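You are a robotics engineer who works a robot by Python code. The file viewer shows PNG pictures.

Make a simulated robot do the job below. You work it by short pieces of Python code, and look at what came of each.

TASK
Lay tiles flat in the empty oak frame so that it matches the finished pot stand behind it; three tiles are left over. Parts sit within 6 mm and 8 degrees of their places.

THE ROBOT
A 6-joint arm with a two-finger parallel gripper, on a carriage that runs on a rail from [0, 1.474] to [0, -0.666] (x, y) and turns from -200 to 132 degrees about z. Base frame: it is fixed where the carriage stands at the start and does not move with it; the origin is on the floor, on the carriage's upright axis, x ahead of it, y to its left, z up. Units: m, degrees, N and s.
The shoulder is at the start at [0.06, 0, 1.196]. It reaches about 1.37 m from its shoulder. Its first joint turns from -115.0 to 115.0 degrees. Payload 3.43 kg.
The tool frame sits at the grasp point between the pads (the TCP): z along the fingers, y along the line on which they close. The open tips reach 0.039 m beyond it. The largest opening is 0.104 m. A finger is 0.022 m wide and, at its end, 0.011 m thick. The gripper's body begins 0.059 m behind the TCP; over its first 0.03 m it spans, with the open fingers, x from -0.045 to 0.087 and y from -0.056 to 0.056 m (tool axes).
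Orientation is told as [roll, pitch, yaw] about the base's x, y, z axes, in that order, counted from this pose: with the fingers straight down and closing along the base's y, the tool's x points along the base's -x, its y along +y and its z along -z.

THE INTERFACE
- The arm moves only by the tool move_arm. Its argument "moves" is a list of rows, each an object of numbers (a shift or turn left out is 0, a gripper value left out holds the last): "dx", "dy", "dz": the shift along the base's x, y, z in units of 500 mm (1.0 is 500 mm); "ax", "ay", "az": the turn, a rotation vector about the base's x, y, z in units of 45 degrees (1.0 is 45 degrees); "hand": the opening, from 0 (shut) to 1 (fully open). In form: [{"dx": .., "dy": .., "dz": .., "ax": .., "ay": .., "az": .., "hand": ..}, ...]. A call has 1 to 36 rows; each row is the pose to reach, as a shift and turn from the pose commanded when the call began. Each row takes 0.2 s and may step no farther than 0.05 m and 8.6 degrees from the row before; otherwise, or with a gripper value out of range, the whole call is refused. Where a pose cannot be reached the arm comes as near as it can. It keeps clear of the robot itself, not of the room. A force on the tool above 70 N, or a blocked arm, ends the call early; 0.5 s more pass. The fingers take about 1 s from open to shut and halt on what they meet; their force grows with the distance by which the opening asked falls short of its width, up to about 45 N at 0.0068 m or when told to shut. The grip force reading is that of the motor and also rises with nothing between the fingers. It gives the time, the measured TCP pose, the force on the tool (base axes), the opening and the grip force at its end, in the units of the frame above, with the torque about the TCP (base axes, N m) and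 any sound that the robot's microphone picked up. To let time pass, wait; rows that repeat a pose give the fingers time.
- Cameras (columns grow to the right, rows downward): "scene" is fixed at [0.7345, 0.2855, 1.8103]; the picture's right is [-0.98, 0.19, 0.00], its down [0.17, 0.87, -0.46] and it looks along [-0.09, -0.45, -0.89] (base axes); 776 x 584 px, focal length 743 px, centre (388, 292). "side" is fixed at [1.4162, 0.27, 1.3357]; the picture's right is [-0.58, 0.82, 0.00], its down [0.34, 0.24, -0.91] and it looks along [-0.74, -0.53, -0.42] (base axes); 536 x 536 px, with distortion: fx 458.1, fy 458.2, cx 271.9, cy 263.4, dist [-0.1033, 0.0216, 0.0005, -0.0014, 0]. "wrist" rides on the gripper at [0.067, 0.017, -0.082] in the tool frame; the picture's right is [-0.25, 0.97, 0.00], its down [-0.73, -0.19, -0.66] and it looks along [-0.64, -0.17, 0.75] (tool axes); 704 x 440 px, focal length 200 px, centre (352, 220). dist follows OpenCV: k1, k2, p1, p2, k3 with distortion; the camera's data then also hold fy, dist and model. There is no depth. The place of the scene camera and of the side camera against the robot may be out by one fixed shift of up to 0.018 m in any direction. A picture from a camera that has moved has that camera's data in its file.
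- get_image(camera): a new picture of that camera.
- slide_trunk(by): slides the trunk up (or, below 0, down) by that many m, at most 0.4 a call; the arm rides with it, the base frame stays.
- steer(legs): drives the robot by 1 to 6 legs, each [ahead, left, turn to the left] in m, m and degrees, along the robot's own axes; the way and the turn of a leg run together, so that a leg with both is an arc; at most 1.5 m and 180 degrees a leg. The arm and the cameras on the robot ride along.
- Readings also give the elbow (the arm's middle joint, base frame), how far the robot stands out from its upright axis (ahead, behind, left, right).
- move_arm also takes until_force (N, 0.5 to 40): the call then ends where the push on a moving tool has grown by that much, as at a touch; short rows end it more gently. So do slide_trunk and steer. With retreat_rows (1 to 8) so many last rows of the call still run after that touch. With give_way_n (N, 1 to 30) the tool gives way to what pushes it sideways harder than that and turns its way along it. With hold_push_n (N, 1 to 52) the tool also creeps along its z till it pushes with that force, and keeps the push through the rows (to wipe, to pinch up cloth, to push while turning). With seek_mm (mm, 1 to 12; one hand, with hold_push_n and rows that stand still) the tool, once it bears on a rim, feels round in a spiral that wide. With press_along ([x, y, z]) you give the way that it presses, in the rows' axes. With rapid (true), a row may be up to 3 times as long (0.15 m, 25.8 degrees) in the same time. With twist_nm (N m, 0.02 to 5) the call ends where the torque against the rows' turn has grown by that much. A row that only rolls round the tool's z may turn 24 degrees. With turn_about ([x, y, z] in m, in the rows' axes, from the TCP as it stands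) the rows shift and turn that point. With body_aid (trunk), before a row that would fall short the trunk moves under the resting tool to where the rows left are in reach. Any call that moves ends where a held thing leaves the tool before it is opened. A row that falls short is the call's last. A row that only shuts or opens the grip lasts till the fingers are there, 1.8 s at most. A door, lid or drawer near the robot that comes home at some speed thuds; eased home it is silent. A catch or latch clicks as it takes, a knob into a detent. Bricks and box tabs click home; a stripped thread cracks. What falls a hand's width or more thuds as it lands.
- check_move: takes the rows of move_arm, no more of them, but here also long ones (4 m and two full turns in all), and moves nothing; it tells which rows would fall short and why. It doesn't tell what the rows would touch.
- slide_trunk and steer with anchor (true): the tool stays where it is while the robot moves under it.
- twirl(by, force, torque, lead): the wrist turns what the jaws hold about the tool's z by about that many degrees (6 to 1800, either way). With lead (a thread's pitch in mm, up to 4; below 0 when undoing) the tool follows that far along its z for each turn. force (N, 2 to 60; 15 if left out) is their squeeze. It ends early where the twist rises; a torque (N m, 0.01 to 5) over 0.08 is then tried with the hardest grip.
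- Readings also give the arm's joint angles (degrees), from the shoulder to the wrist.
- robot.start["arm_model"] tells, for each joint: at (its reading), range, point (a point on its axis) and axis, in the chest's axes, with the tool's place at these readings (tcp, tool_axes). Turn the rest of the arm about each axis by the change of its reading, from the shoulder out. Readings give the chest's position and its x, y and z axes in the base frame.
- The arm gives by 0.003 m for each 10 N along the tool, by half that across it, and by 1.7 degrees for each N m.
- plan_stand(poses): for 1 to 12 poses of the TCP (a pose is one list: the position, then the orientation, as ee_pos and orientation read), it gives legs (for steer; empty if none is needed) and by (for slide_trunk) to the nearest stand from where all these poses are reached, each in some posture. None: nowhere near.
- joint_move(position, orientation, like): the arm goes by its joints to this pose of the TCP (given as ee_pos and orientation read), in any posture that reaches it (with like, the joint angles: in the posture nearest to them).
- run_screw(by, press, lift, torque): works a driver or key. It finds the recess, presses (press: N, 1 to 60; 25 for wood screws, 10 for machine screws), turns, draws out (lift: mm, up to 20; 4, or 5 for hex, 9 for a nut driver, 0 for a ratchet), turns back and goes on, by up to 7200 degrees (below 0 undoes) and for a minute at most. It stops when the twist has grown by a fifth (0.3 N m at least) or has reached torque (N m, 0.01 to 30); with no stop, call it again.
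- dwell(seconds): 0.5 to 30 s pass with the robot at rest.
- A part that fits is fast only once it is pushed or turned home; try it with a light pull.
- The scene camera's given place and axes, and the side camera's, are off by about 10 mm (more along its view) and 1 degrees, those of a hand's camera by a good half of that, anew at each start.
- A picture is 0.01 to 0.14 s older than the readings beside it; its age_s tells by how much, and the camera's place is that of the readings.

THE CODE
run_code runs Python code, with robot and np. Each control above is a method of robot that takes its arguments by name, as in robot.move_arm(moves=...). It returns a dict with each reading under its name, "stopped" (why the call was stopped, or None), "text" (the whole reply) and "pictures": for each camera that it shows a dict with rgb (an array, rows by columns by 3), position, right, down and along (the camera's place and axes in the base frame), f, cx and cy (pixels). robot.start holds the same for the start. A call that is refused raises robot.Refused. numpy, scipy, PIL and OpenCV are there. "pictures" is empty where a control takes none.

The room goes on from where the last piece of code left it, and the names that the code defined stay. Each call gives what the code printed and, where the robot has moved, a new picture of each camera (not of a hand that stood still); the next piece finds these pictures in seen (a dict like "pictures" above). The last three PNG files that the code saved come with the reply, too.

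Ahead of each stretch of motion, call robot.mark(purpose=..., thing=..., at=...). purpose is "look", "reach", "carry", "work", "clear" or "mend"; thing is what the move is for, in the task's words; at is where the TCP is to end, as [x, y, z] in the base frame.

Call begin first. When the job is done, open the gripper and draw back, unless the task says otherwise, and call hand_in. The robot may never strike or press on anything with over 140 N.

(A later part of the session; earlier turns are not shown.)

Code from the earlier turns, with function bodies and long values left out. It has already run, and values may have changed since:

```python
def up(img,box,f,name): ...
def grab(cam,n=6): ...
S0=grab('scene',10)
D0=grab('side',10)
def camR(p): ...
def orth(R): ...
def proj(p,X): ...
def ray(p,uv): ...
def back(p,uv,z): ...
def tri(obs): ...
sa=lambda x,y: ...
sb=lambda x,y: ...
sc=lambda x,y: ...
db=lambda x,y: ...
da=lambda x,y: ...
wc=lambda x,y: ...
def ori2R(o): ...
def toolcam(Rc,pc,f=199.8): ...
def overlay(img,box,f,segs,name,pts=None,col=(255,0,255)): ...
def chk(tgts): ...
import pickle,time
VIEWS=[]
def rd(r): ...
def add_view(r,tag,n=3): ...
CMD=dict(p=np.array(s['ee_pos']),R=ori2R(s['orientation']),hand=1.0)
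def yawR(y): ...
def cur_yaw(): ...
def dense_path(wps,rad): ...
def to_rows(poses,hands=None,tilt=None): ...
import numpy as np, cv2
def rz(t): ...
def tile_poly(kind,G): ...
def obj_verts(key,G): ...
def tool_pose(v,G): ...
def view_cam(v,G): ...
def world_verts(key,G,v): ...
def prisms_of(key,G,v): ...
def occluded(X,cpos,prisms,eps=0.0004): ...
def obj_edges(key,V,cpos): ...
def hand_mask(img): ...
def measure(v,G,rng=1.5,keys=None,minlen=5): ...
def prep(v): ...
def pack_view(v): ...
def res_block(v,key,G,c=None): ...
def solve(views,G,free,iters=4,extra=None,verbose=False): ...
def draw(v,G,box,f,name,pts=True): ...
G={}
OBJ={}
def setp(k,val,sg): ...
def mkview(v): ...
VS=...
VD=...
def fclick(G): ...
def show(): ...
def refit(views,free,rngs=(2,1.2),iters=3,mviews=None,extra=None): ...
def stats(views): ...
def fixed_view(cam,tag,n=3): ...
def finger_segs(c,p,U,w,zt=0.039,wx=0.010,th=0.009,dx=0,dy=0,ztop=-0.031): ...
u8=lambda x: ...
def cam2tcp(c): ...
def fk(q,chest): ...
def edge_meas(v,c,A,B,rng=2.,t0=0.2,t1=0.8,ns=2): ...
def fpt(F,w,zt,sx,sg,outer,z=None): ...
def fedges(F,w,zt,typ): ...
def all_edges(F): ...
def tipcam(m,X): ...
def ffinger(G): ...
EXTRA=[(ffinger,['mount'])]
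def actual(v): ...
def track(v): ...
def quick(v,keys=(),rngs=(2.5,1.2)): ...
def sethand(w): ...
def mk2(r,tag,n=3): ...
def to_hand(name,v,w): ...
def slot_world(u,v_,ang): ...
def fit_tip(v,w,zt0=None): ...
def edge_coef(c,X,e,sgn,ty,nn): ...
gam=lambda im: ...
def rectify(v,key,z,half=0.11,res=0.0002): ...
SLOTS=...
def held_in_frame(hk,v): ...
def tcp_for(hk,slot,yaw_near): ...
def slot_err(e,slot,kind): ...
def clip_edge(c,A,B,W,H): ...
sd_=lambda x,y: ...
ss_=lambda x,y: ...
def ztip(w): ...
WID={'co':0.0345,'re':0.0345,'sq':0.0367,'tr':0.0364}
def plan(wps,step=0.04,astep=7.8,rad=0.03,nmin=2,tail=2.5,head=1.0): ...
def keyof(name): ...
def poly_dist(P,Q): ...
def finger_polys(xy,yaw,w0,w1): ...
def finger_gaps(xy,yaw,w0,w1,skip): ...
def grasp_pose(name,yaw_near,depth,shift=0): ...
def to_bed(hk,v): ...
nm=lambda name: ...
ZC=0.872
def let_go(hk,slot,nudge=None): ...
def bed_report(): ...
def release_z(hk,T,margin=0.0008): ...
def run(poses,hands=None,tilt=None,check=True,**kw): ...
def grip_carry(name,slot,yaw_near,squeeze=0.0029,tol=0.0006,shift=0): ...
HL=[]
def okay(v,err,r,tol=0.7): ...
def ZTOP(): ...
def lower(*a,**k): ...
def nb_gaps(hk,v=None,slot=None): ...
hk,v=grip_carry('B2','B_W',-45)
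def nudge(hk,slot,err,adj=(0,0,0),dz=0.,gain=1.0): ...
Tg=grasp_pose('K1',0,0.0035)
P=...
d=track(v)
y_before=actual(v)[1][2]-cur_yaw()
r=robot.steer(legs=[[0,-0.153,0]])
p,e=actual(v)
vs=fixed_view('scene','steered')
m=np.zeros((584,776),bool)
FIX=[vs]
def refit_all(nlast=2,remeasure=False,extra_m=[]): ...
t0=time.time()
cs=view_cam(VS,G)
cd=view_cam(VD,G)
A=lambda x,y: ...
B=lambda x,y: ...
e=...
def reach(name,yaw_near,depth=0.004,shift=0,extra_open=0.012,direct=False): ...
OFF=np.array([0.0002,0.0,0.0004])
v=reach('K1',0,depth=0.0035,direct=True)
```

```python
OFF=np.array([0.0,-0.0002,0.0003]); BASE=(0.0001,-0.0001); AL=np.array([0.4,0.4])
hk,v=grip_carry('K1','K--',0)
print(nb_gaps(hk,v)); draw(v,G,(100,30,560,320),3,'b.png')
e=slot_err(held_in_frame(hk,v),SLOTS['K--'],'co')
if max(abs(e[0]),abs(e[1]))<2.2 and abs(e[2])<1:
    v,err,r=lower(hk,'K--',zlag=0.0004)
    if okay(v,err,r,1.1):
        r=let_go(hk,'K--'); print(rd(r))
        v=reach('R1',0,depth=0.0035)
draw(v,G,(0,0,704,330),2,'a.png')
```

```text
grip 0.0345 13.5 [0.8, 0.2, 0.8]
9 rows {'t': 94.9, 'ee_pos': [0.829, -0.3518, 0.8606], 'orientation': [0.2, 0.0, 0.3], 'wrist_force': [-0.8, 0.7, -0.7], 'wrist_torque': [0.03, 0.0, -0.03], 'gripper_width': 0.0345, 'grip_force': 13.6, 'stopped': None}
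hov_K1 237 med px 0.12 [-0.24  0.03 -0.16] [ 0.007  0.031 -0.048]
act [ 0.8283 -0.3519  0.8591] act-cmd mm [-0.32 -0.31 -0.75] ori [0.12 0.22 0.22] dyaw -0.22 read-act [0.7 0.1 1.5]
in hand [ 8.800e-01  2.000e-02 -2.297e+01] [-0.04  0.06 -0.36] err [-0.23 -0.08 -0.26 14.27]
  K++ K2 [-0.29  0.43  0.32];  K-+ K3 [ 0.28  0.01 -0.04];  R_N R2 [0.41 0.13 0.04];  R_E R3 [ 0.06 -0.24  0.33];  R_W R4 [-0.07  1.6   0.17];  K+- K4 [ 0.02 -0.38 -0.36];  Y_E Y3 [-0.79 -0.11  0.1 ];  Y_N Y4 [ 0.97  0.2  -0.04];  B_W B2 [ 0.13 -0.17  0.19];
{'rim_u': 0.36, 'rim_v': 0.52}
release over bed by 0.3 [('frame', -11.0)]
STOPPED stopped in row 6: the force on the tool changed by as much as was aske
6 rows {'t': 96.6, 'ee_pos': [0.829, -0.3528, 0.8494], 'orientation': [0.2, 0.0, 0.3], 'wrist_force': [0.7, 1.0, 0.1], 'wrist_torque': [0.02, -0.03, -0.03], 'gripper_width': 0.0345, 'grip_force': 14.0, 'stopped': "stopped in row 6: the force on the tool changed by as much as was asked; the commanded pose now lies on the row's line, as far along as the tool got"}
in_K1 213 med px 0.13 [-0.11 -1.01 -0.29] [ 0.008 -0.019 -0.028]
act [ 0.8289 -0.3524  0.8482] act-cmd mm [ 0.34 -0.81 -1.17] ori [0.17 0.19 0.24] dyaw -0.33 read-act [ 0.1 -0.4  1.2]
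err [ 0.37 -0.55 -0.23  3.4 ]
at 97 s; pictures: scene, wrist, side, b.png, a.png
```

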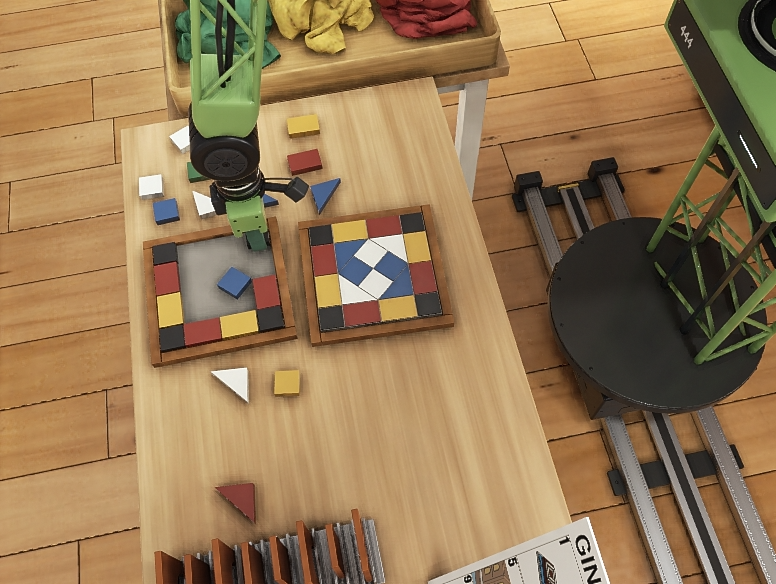

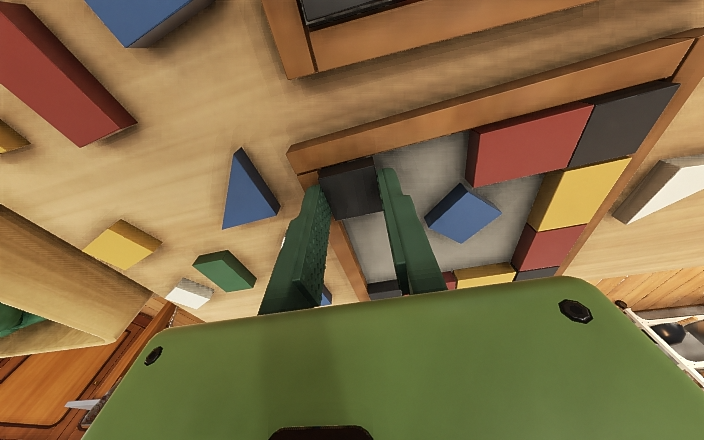

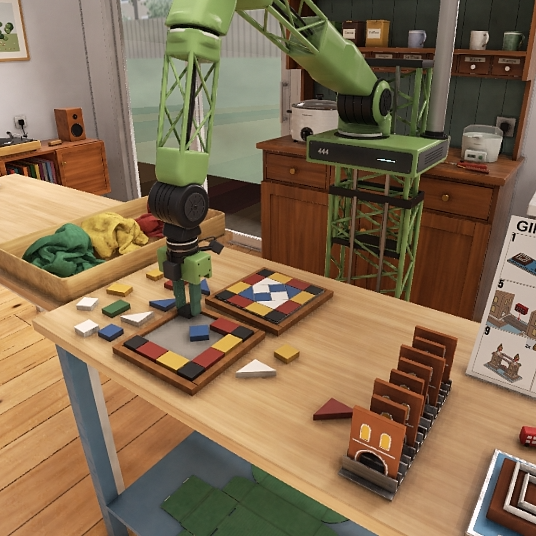

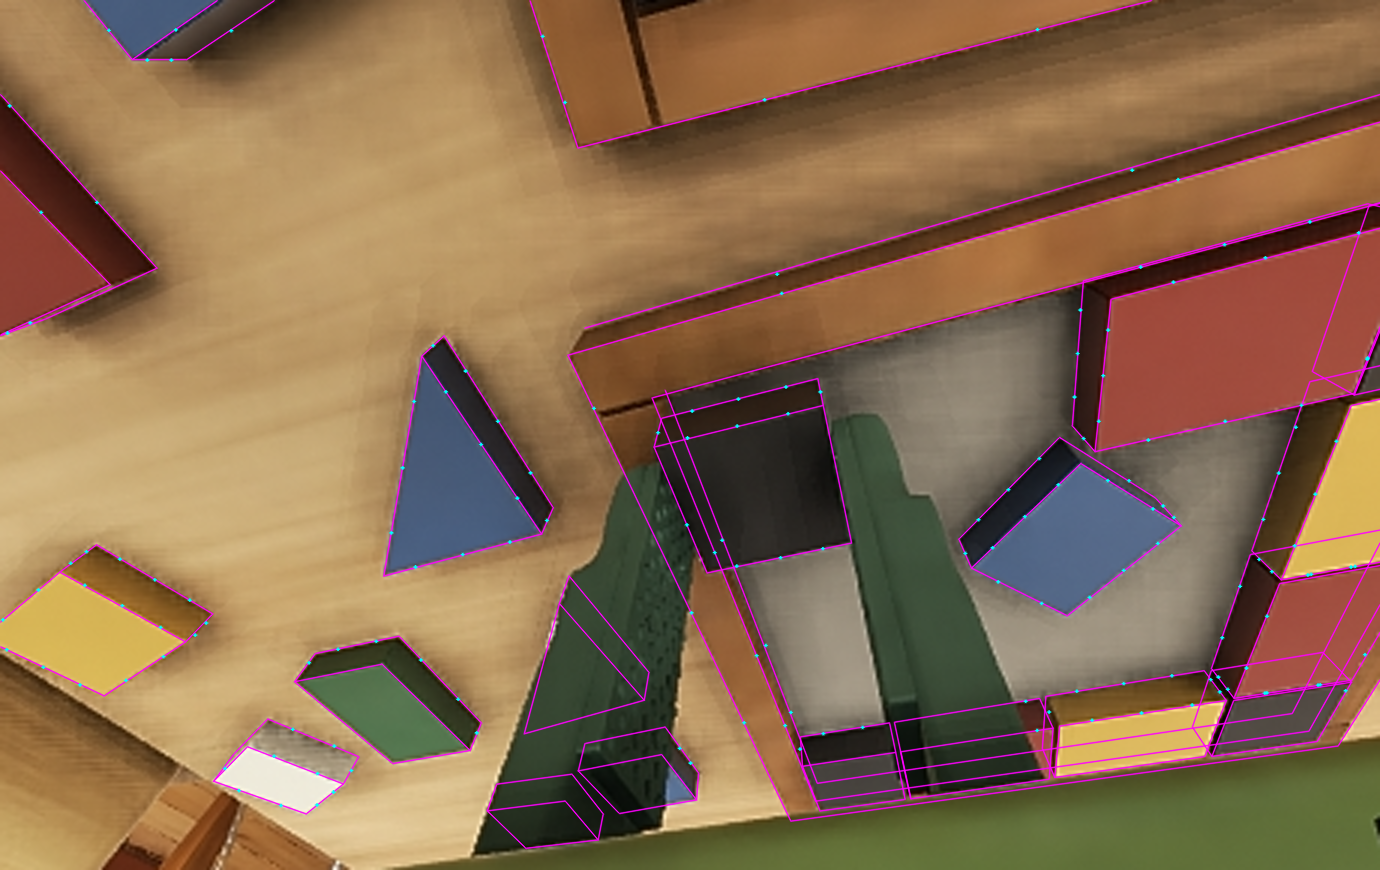

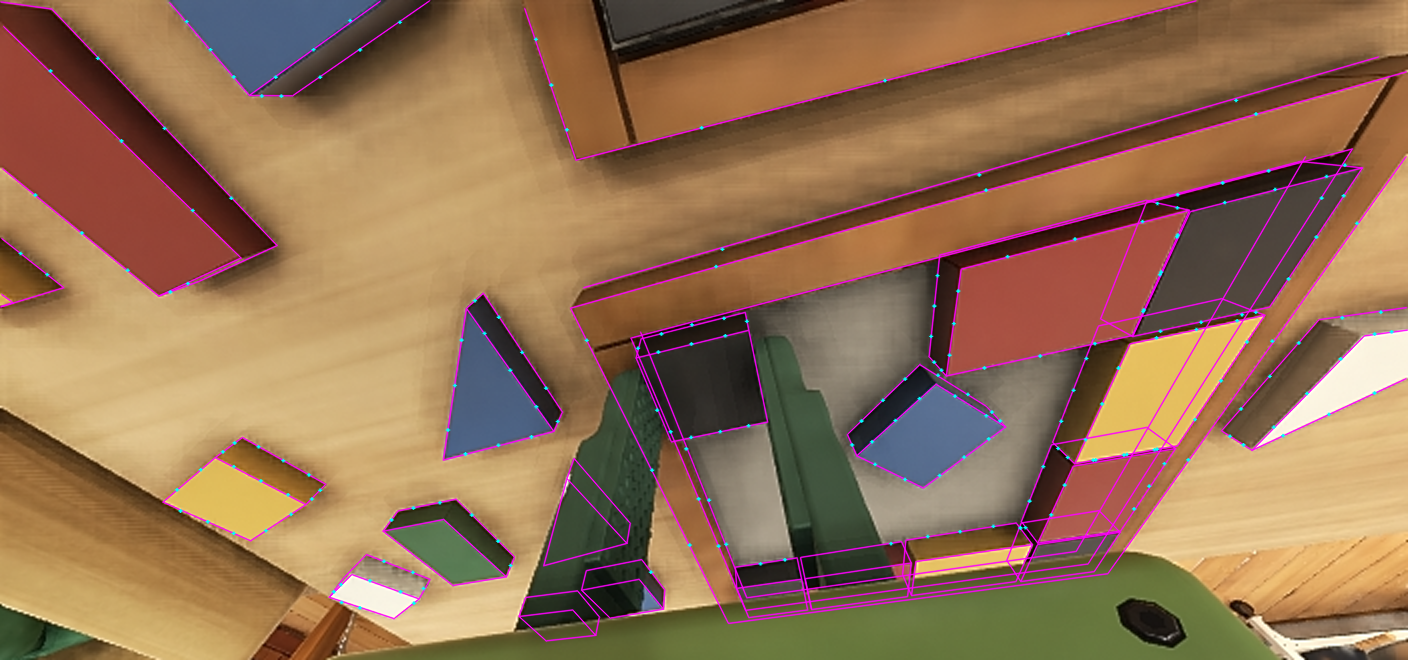

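```python
old=G[hk].copy(); solve([v],G,[hk],iters=2); print(np.round((G[hk]-old)[[0,1,3]]*1000,2),np.degrees((G[hk]-old)[[2,4,5]])); G[hk]=old
def settle(hk,slot,dxy,dz,adj=(0,0,0)):
    kind=OBJ[hk]['kind']; sl=np.array(SLOTS[slot])+adj; zr=VIEWS[-1].get('zr',0); c=np.r_[CMD['p'],cur_yaw()]
    P=np.array([c+[dxy[0],dxy[1],0,0],c+[dxy[0],dxy[1],dz*0.6,0],c+[dxy[0],dxy[1],dz,0]])
    r=run(P,until_force=3.5); v=mk2(r,'settle_'+OBJ[hk]['name']); quick(v,[],rngs=(2,1.2)); print(rd(r)); track(v); v['zr']=zr
    if r['stopped']: CMD['p'][2]=actual(v)[0][2]
    e=slot_err(held_in_frame(hk,v),sl,kind); print('err',e); return v,e,r
v,err,r=settle(hk,'K--',(0,0.0007),-0.0031)
if okay(v,err,r,1.1):
    r=let_go(hk,'K--'); print(rd(r))
    v=reach('R1',0,depth=0.0038)
draw(v,G,(0,0,704,330),2,'a.png')
```

```text
[-0.2  -0.12  0.23] [-0.22205429 -0.05433741  0.12273551]
{'t': 97.5, 'ee_pos': [0.828, -0.352, 0.8468], 'orientation': [0.2, 0.0, 0.3], 'wrist_force': [0.1, -0.6, -0.1], 'wrist_torque': [0.0, 0.0, 0.01], 'gripper_width': 0.0345, 'grip_force': 13.5, 'stopped': None}
act [ 0.8289 -0.3523  0.8466] act-cmd mm [ 0.37 -1.46  1.51] ori [0.14 0.17 0.23] dyaw -0.34 read-act [-0.9  0.3  0.2]
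err [ 0.42 -0.51 -0.25  1.81]
{'t': 98.1, 'ee_pos': [0.828, -0.352, 0.8468], 'orientation': [0.2, 0.0, 0.3], 'wrist_force': [-0.4, -0.3, 0.2], 'wrist_torque': [-0.01, -0.05, 0.02], 'gripper_width': 0.0381, 'grip_force': 0.0, 'stopped': None}
grasp [ 0.7352 -0.4892  0.8342  3.5263] finger gaps []
9 rows {'t': 100.3, 'ee_pos': [0.735, -0.4888, 0.8352], 'orientation': [0.2, 0.4, 3.4], 'wrist_force': [0.6, 0.9, 0.1], 'wrist_torque': [0.01, 0.03, -0.01], 'gripper_width': 0.046, 'grip_force': 0.0, 'stopped': None}
at_R1 95 med px 0.12 [-0.35 -1.19 -1.11] [-0.021  0.042  0.082]
act [ 0.7353 -0.4888  0.8351] act-cmd mm [0.15 0.17 1.21] ori [0.07 0.38 3.4 ] dyaw -0.13 read-act [-0.3  0.   0.1]
tile in hand frame [-2.000e-02 -3.900e-01 -2.321e+01] depth when shut 2.89
at 100 s; pictures: scene, wrist, side, a.png
```

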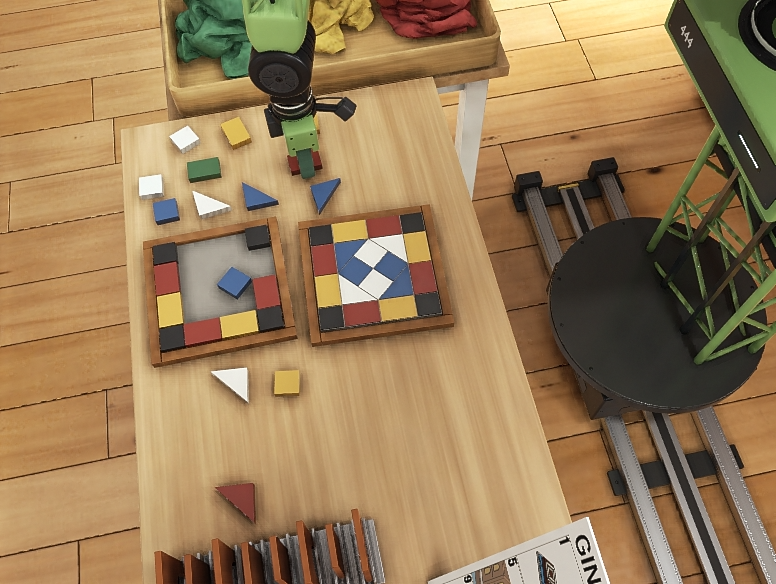

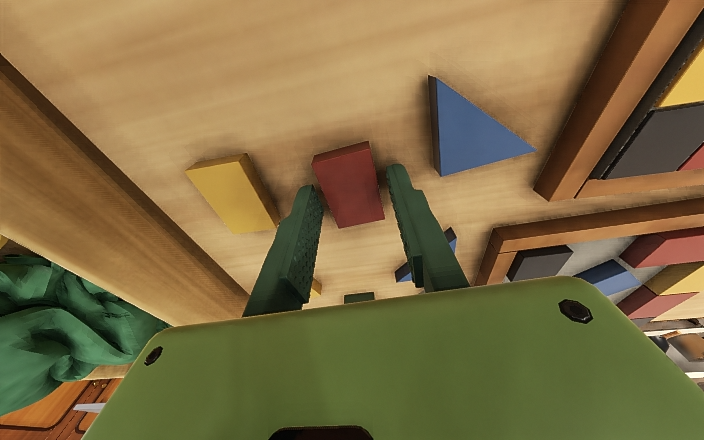

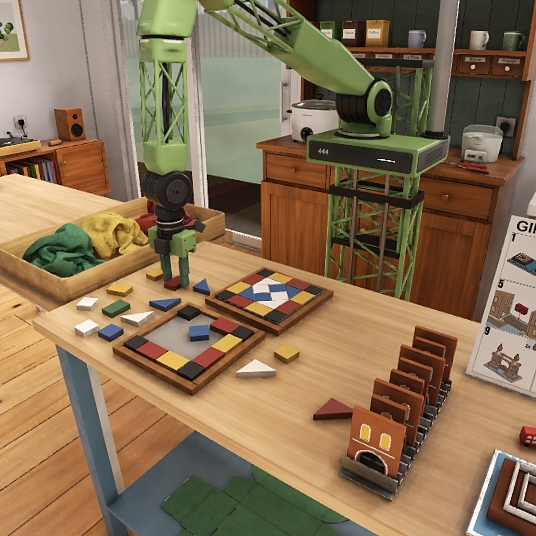

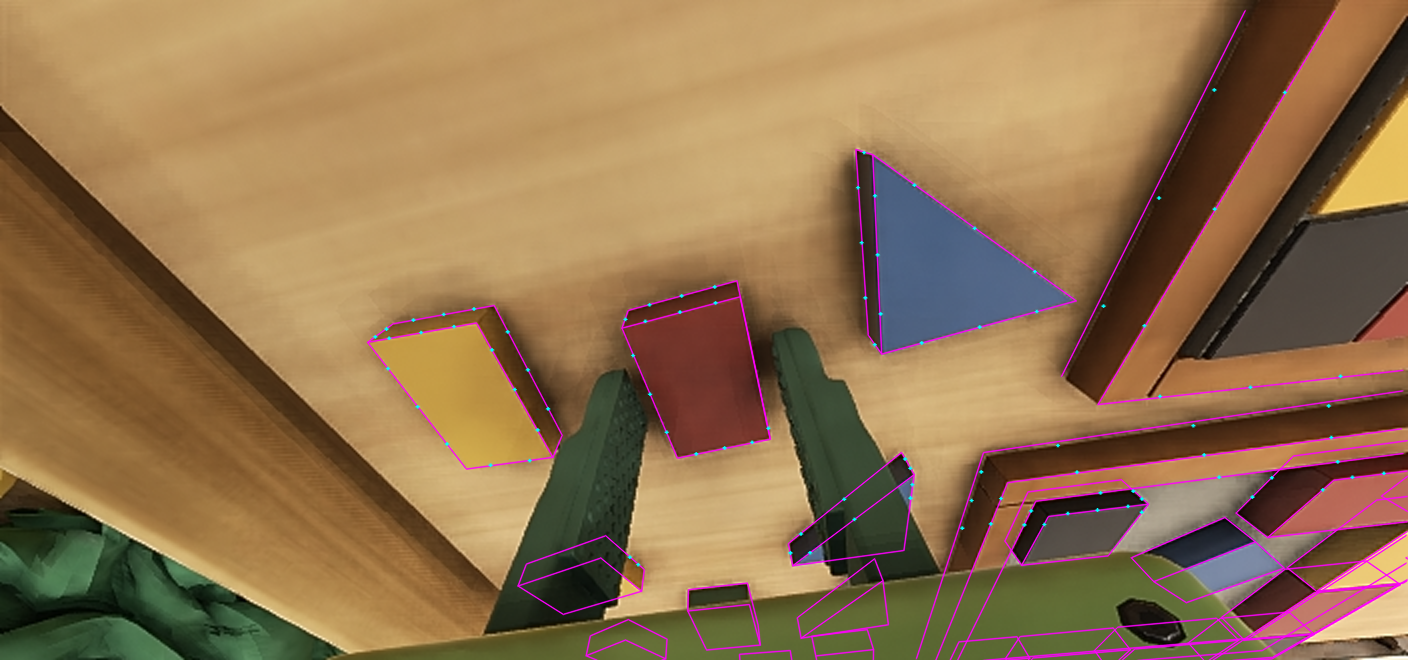

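```python
hk,v=grip_carry('R1','R_S',0)
print(nb_gaps(hk,v),nb_gaps(hk,slot=SLOTS['R_S'])); draw(v,G,(100,30,560,320),3,'a.png')
for h in HL: print(np.round(np.array(h)*1000,2).tolist())
```

```text
correction [-0.15 -0.37 -0.91]
grip 0.035 17.1 [0.0, -0.6, 1.1]
11 rows {'t': 103.9, 'ee_pos': [0.8753, -0.3522, 0.8617], 'orientation': [0.3, 0.4, 0.6], 'wrist_force': [0.3, -0.3, -0.6], 'wrist_torque': [-0.01, -0.01, -0.01], 'gripper_width': 0.035, 'grip_force': 16.7, 'stopped': None}
hov_R1 243 med px 0.12 [ 0.1  -1.46  1.65] [-0.052 -0.019  0.032]
act [ 0.8751 -0.3517  0.8618] act-cmd mm [ 0.67 -0.55  1.98] ori [0.22 0.29 0.58] dyaw 0.15 read-act [ 0.2 -0.5 -0.1]
in hand [-1.900e-01 -1.000e-02 -2.243e+01] [ 0.07 -0.14 -0.39] err [ 0.24 -0.3   0.22 17.47]
  K++ K2 [-0.35  0.42  0.32];  K-+ K3 [ 0.31 -0.01  0.03];  R_N R2 [0.4  0.12 0.03];  R_E R3 [ 0.05 -0.22  0.32];  R_W R4 [-0.05  1.61  0.16];  K+- K4 [-0.01 -0.36 -0.32];  Y_E Y3 [-0.83 -0.1   0.09];  Y_N Y4 [ 0.99  0.2  -0.1 ];  B_W B2 [ 0.08 -0.2   0.11];  K-- K1 [ 0.55 -0.5  -0.26];
{'K1': 1.44, 'rim_v': 0.24} {'K1': 1.25, 'rim_v': 0.62}
[[-0.69, 0.46, 0.64], [0.52, -0.53, -16.18], [0.32, 0.8, 1.66]]
[[-0.24, -0.23, 1.43], [0.09, 0.42, -14.46], [0.17, -0.18, -0.23]]
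[[-0.82, -1.11, -0.03], [0.32, 0.44, -16.54], [-0.25, 0.61, 0.07]]
[[-1.0, 0.82, -0.45], [0.04, -1.01, -16.2], [-0.07, 0.44, -0.9]]
[[0.34, -0.66, 1.81], [-0.2, 0.27, -16.53], [-0.59, -0.25, 0.74]]
[[1.75, 0.72, 0.05], [0.22, -0.13, -16.46], [1.19, 0.59, -0.05]]
[[-0.1, 0.47, 1.24], [-0.09, 0.56, -16.58], [0.7, 1.34, 0.4]]
[[-0.32, -0.31, -0.75], [-0.06, 0.03, -10.45], [0.34, -0.81, -1.17]]
at 104 s; pictures: scene, wrist, side, a.png
```

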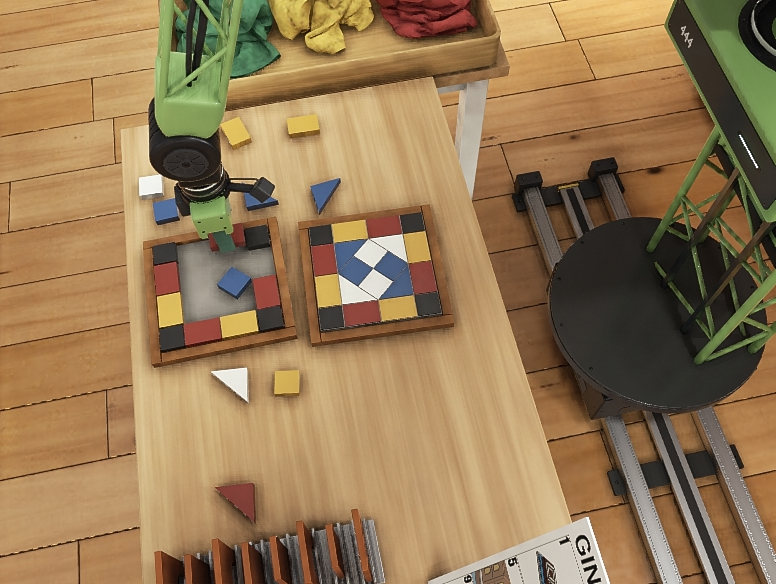

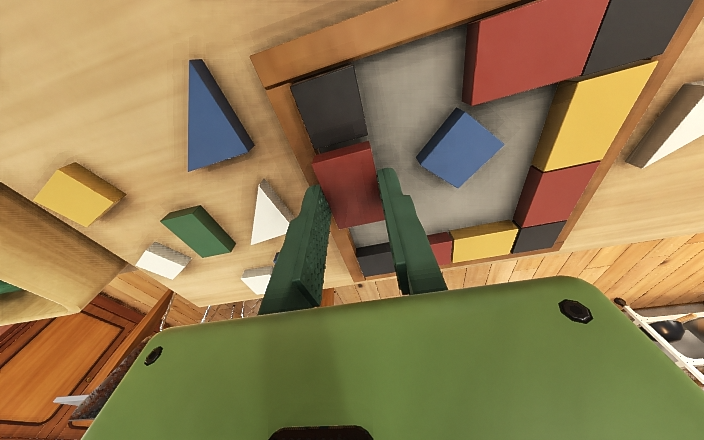

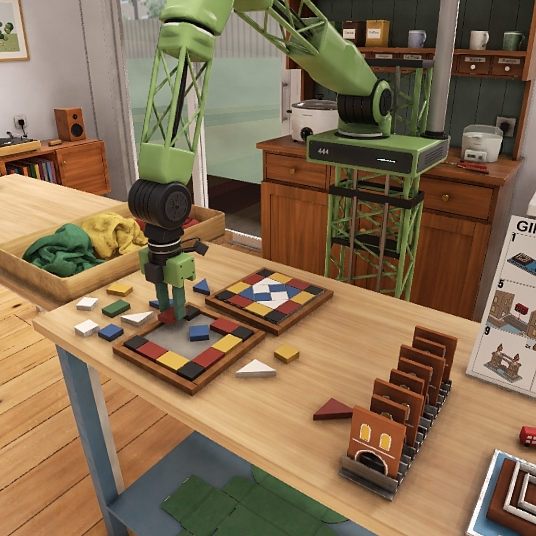

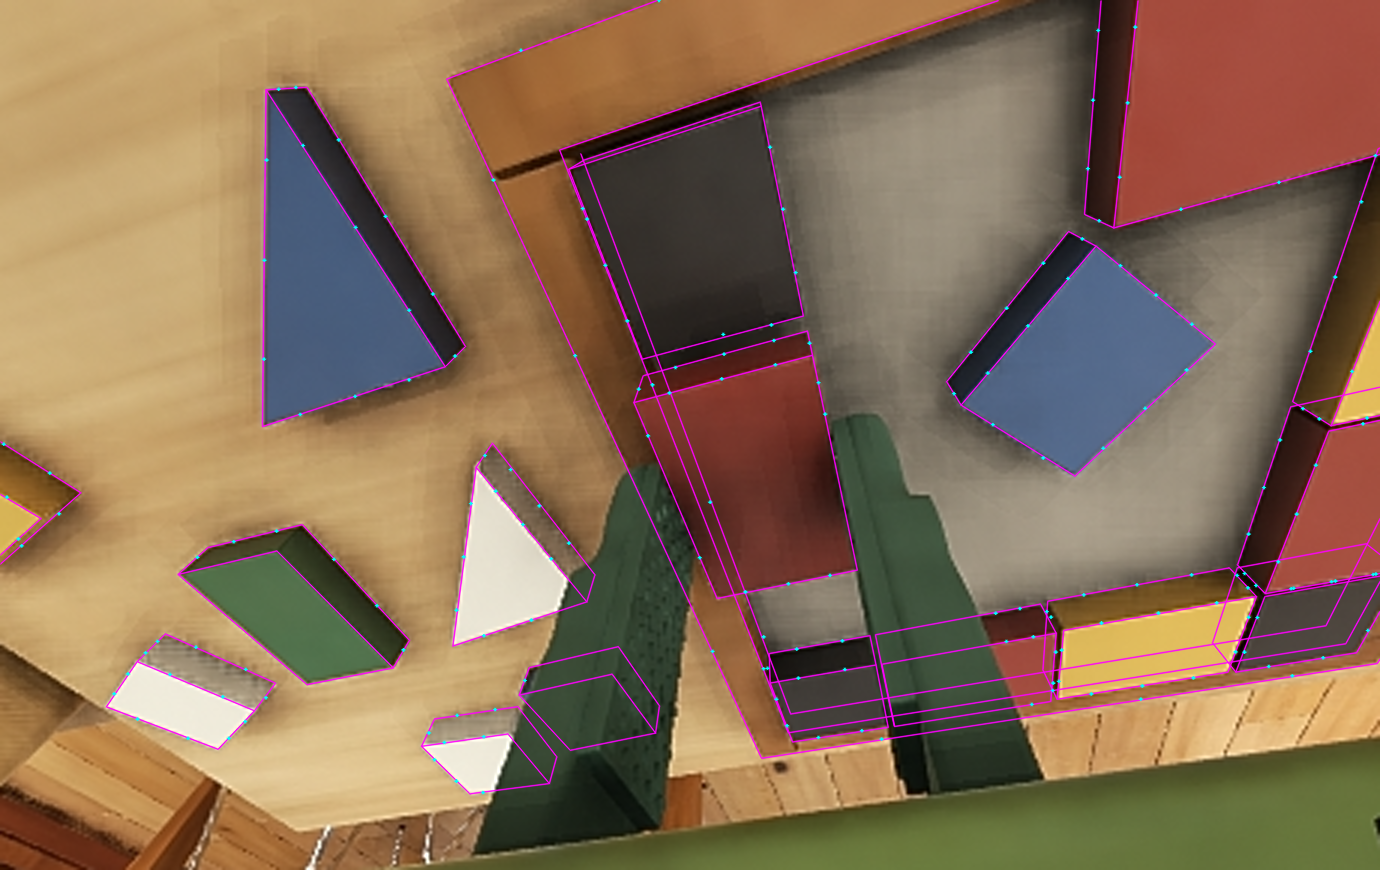

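```python
AL=np.array([0.5,0.6]); BASE=(0.0002,-0.0003); OFF=np.array([0.0002,-0.0003,0.0010])
v,err,r=lower(hk,'R_S',adj=(0.0002,0.0001,0),zlag=0.0011)
if okay(v,err,r,1.1) and err[1]<0.7:
    r=let_go(hk,'R_S'); print(rd(r))
    v=reach('Y2',0,depth=0.0038)
draw(v,G,(0,0,704,330),2,'a.png')
```

```text
release over bed by 0.3 [('frame', -10.8)]
6 rows {'t': 105.5, 'ee_pos': [0.8747, -0.3501, 0.8458], 'orientation': [-0.2, 0.4, -0.1], 'wrist_force': [0.0, 0.4, -1.4], 'wrist_torque': [-0.02, 0.01, 0.0], 'gripper_width': 0.035, 'grip_force': 16.8, 'stopped': None}
in_R1 226 med px 0.13 [ 1.41 -0.2   1.5 ] [ 0.03  -0.003 -0.032]
act [ 0.8752 -0.3502  0.8446] act-cmd mm [0.72 0.6  1.06] ori [-0.28  0.42  0.09] dyaw -0.23 read-act [-0.5  0.1  1.2]
err [ 0.13  0.94 -0.27  0.27]
at 106 s; pictures: scene, wrist, side, a.png
```

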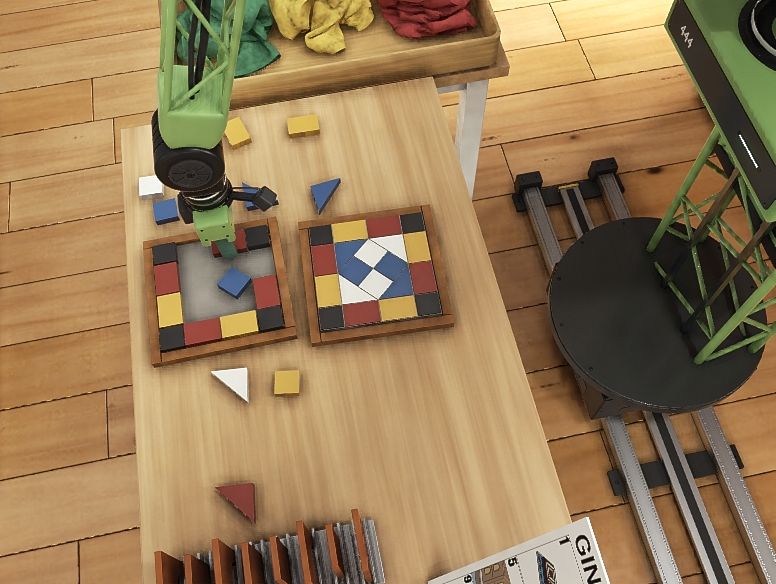

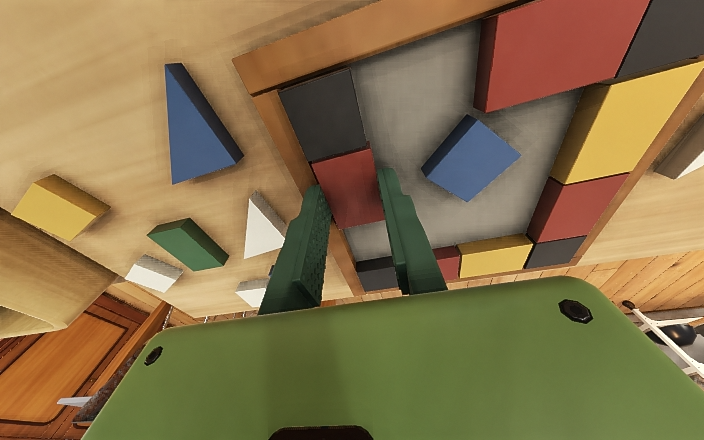

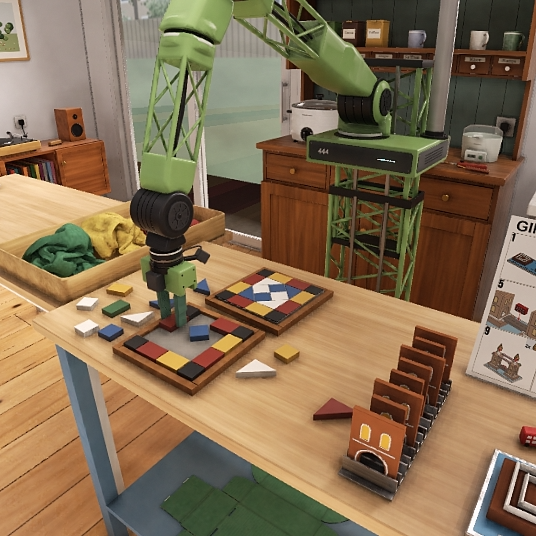

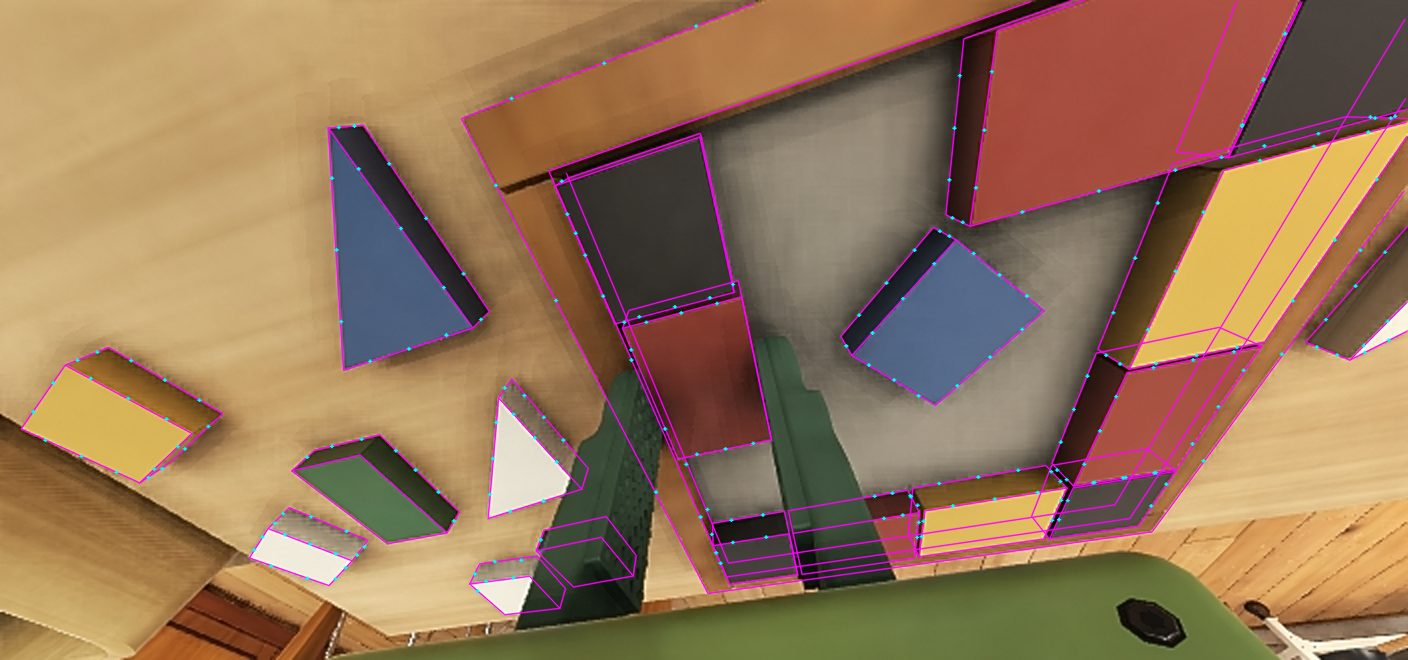

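```python
v,err,r=nudge(hk,'R_S',[0,1.3,0],adj=(0.0002,0,0))
if err[1]<0.7:
    r=let_go(hk,'R_S'); print(rd(r))
    v=reach('Y2',0,depth=0.0038)
draw(v,G,(0,0,704,330),2,'a.png')
```

```text
{'t': 106.0, 'ee_pos': [0.874, -0.3522, 0.8445], 'orientation': [-0.1, 0.3, 0.1], 'wrist_force': [-0.4, 1.5, -0.6], 'wrist_torque': [0.03, 0.04, 0.03], 'gripper_width': 0.035, 'grip_force': 16.2, 'stopped': None}
act [ 0.8749 -0.3513  0.8445] act-cmd mm [0.34 0.83 0.98] ori [-0.28  0.38  0.1 ] dyaw -0.22 read-act [-0.9 -0.9 -0. ]
err [-0.23 -0.02 -0.27  0.18]
{'t': 106.5, 'ee_pos': [0.874, -0.3525, 0.8445], 'orientation': [-0.1, 0.3, 0.1], 'wrist_force': [0.3, 0.2, -0.3], 'wrist_torque': [0.02, 0.03, -0.03], 'gripper_width': 0.0378, 'grip_force': 0.1, 'stopped': None}
grasp [ 0.726  -0.5656  0.8342 -1.6844] finger gaps []
12 rows {'t': 109.3, 'ee_pos': [0.7235, -0.5664, 0.834], 'orientation': [0.2, 0.3, -1.9], 'wrist_force': [0.3, -0.2, 0.3], 'wrist_torque': [0.03, 0.02, 0.01], 'gripper_width': 0.0462, 'grip_force': 0.1, 'stopped': None}
at_Y2 70 med px 0.12 [ 0.84 -0.59 -0.62] [0.007 0.13  0.029]
act [ 0.7247 -0.5658  0.8345] act-cmd mm [-1.05 -0.46  1.3 ] ori [ 0.08  0.35 -1.86] dyaw -0.18 read-act [-1.2 -0.6 -0.5]
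tile in hand frame [  1.38   0.17 -22.59] depth when shut 3.5
at 109 s; pictures: scene, wrist, side, a.png
```

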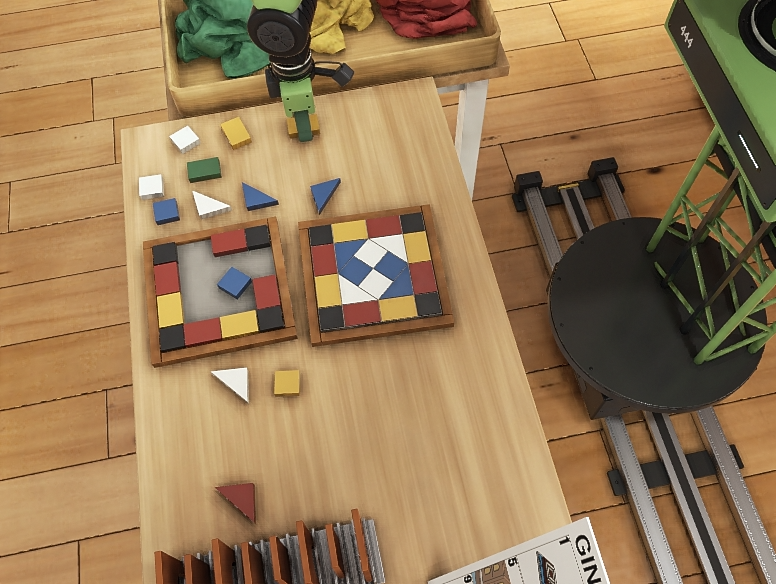

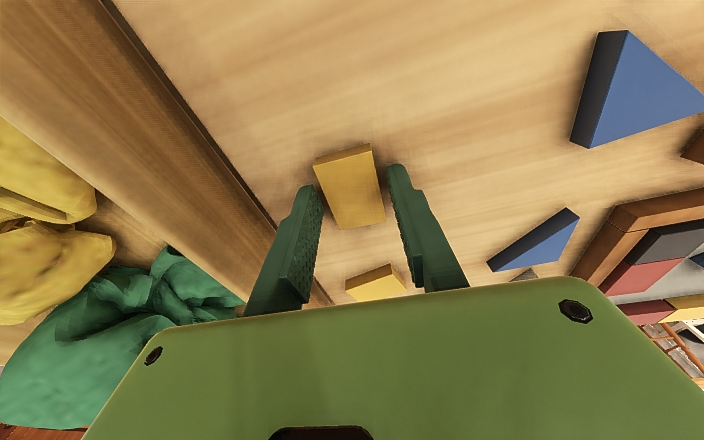

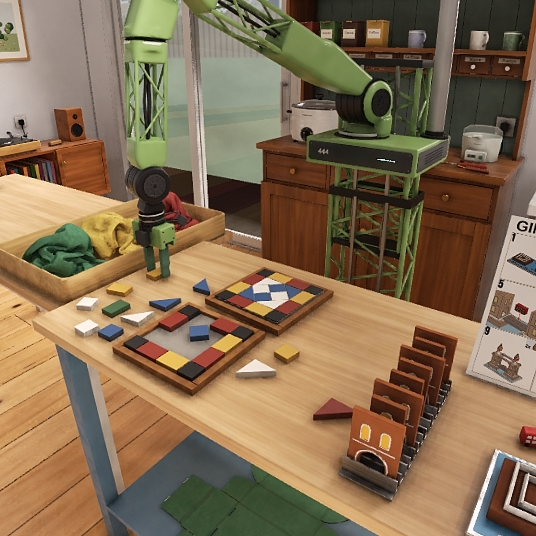

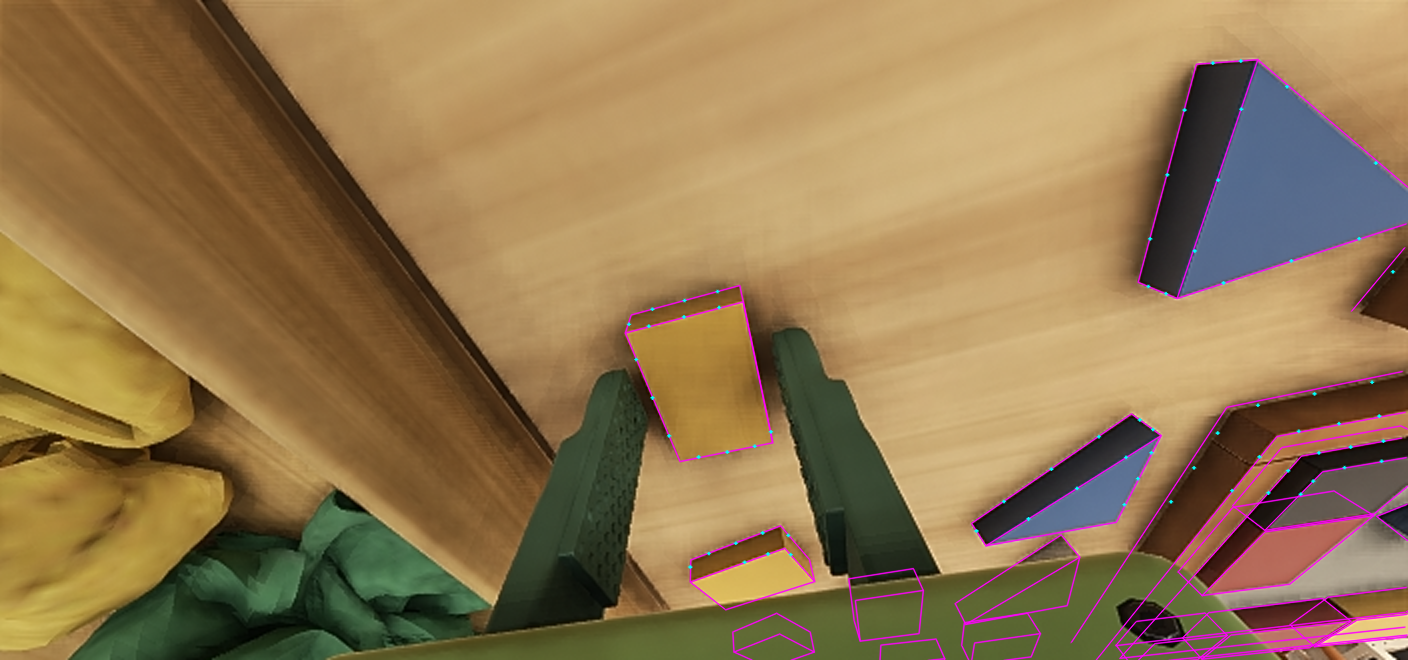

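```python
OFF=np.array([0.0003,0.0,0.0010])
hk,v=grip_carry('Y2','Y_S',0)
print(nb_gaps(hk,v),nb_gaps(hk,slot=SLOTS['Y_S'])); draw(v,G,(100,30,560,320),3,'a.png')
```

```text
grip 0.0348 17.3 [-0.6, 0.6, 0.2]
13 rows {'t': 112.8, 'ee_pos': [0.9268, -0.3504, 0.863], 'orientation': [-0.1, 0.2, 0.0], 'wrist_force': [-0.3, -0.5, 0.2], 'wrist_torque': [-0.01, 0.01, 0.0], 'gripper_width': 0.0348, 'grip_force': 16.2, 'stopped': None}
hov_Y2 227 med px 0.12 [-1.38  0.45  0.63] [ 0.041  0.011 -0.004]
act [ 0.927  -0.3502  0.8618] act-cmd mm [-0.25  0.73  2.28] ori [-0.2   0.29  0.05] dyaw -0.38 read-act [-0.2 -0.2  1.2]
in hand [  1.08  -0.03 -22.33] [ 0.04 -0.02 -0.71] err [-0.87  0.66 -0.31 17.52]
  K++ K2 [-0.38  0.43  0.36];  K-+ K3 [ 0.3  -0.    0.03];  R_N R2 [0.45 0.13 0.01];  R_E R3 [ 0.08 -0.2   0.31];  R_W R4 [-0.06  1.62  0.15];  K+- K4 [ 0.   -0.37 -0.24];  Y_E Y3 [-0.81 -0.1   0.06];  Y_N Y4 [ 0.99  0.23 -0.1 ];  B_W B2 [ 0.07 -0.2   0.11];  K-- K1 [ 0.58 -0.5  -0.21];  R_S R1 [ 0.03 -0.23  0.07];
{'R1': 0.98, 'R3': 2.76, 'K4': 2.61, 'rim_v': 1.1} {'R1': 1.85, 'R3': 2.08, 'K4': 1.78, 'rim_v': 0.64}
at 113 s; pictures: scene, wrist, side, a.png
```

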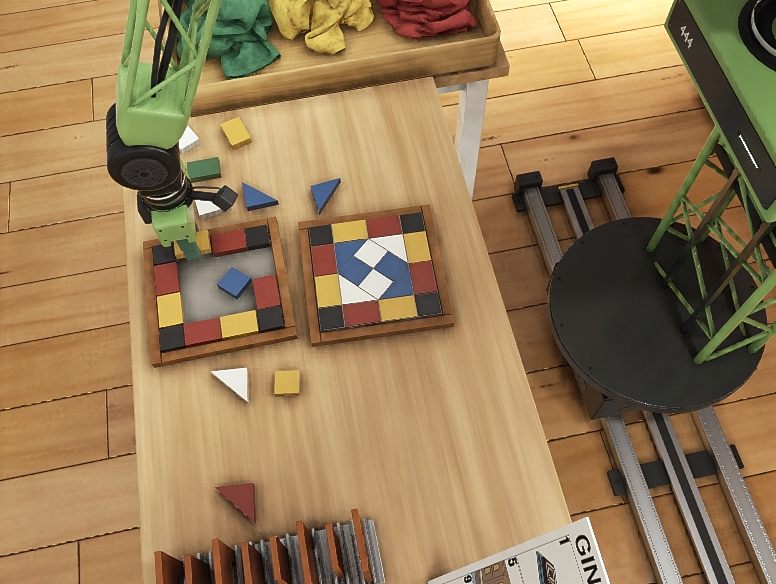

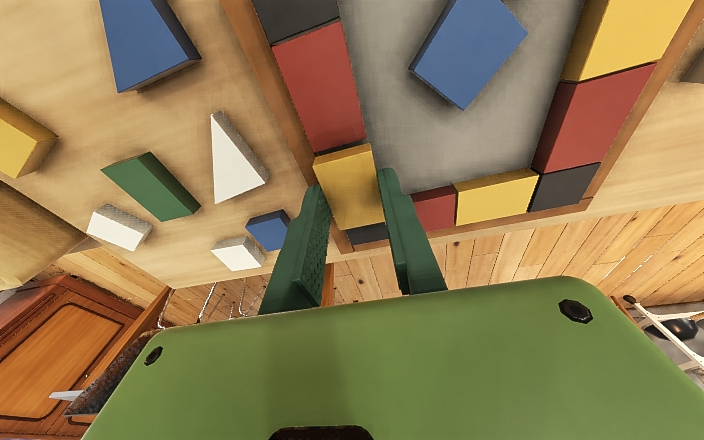

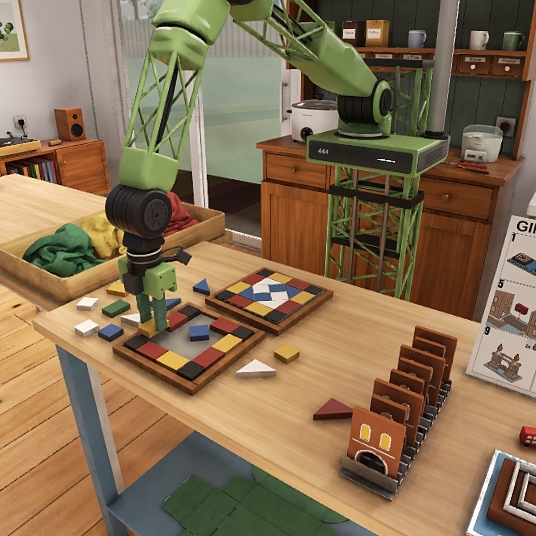

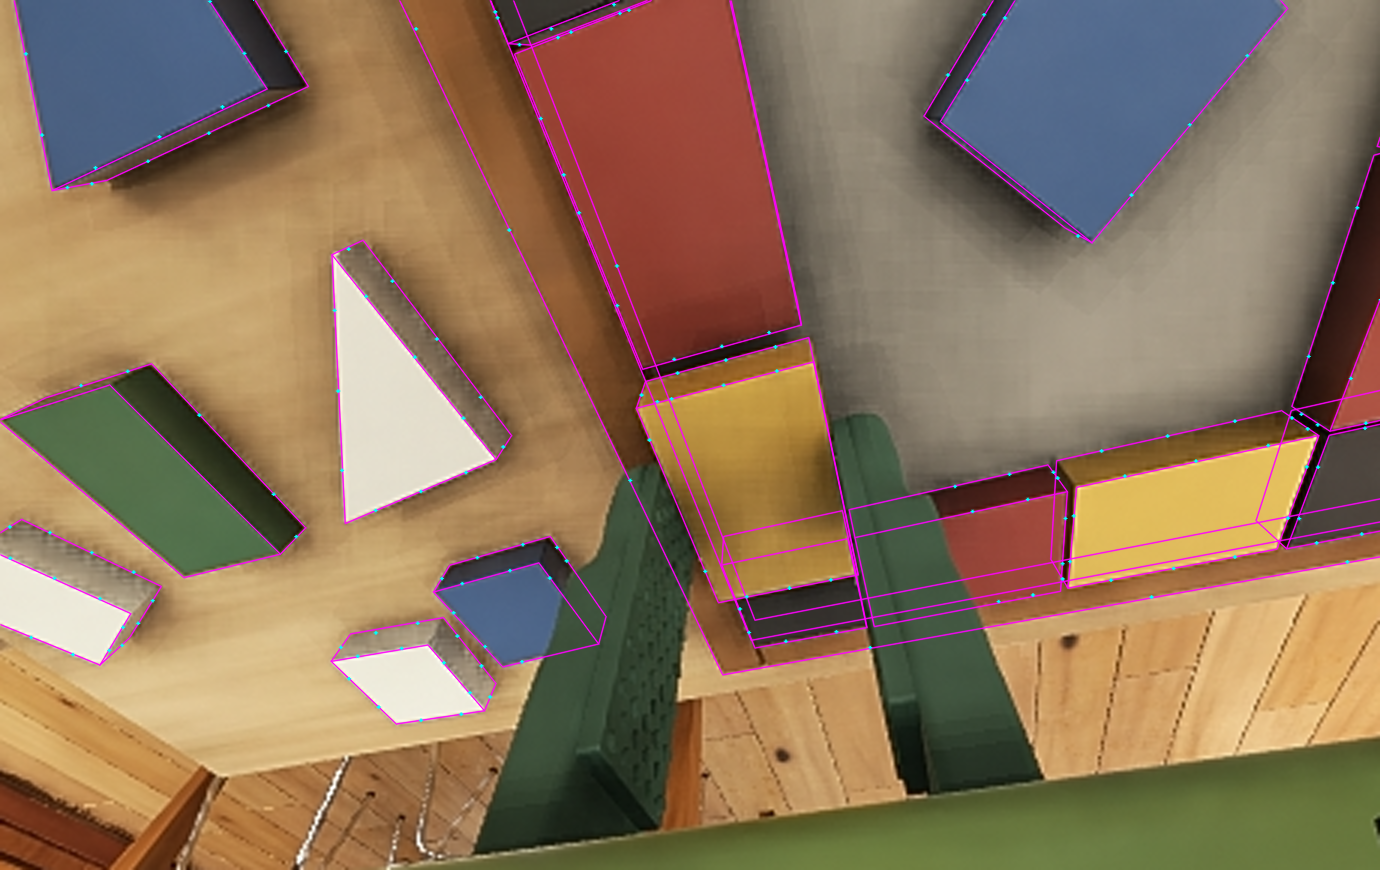

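```python
BASE=(0.0003,0.0002)
v,err,r=lower(hk,'Y_S',zlag=0.0011)
if okay(v,err,r,1.2) and err[1]<0.6:
    r=let_go(hk,'Y_S'); print(rd(r))
    v=reach('Y1',-90,depth=0.0038)
draw(v,G,(0,0,704,330),2,'a.png')
```

```text
release over bed by 0.3 [('frame', -10.9)]
STOPPED stopped in row 6: the force on the tool changed by as much as was aske
6 rows {'t': 114.5, 'ee_pos': [0.9269, -0.3521, 0.8498], 'orientation': [-0.1, 0.2, 0.5], 'wrist_force': [-0.5, 2.1, 0.1], 'wrist_torque': [0.07, 0.03, -0.02], 'gripper_width': 0.0348, 'grip_force': 16.7, 'stopped': "stopped in row 6: the force on the tool changed by as much as was asked; the commanded pose now lies on the row's line, as far along as the tool got"}
in_Y2 226 med px 0.15 [-0.66 -0.91  0.38] [ 0.029  0.093 -0.101]
act [ 0.9271 -0.3523  0.8502] act-cmd mm [-0.69 -0.78  0.4 ] ori [-0.1   0.29  0.5 ] dyaw -0.07 read-act [-0.2  0.2 -0.4]
err [-0.79 -1.37  0.13  5.93]
at 115 s; pictures: scene, wrist, side, a.png
```

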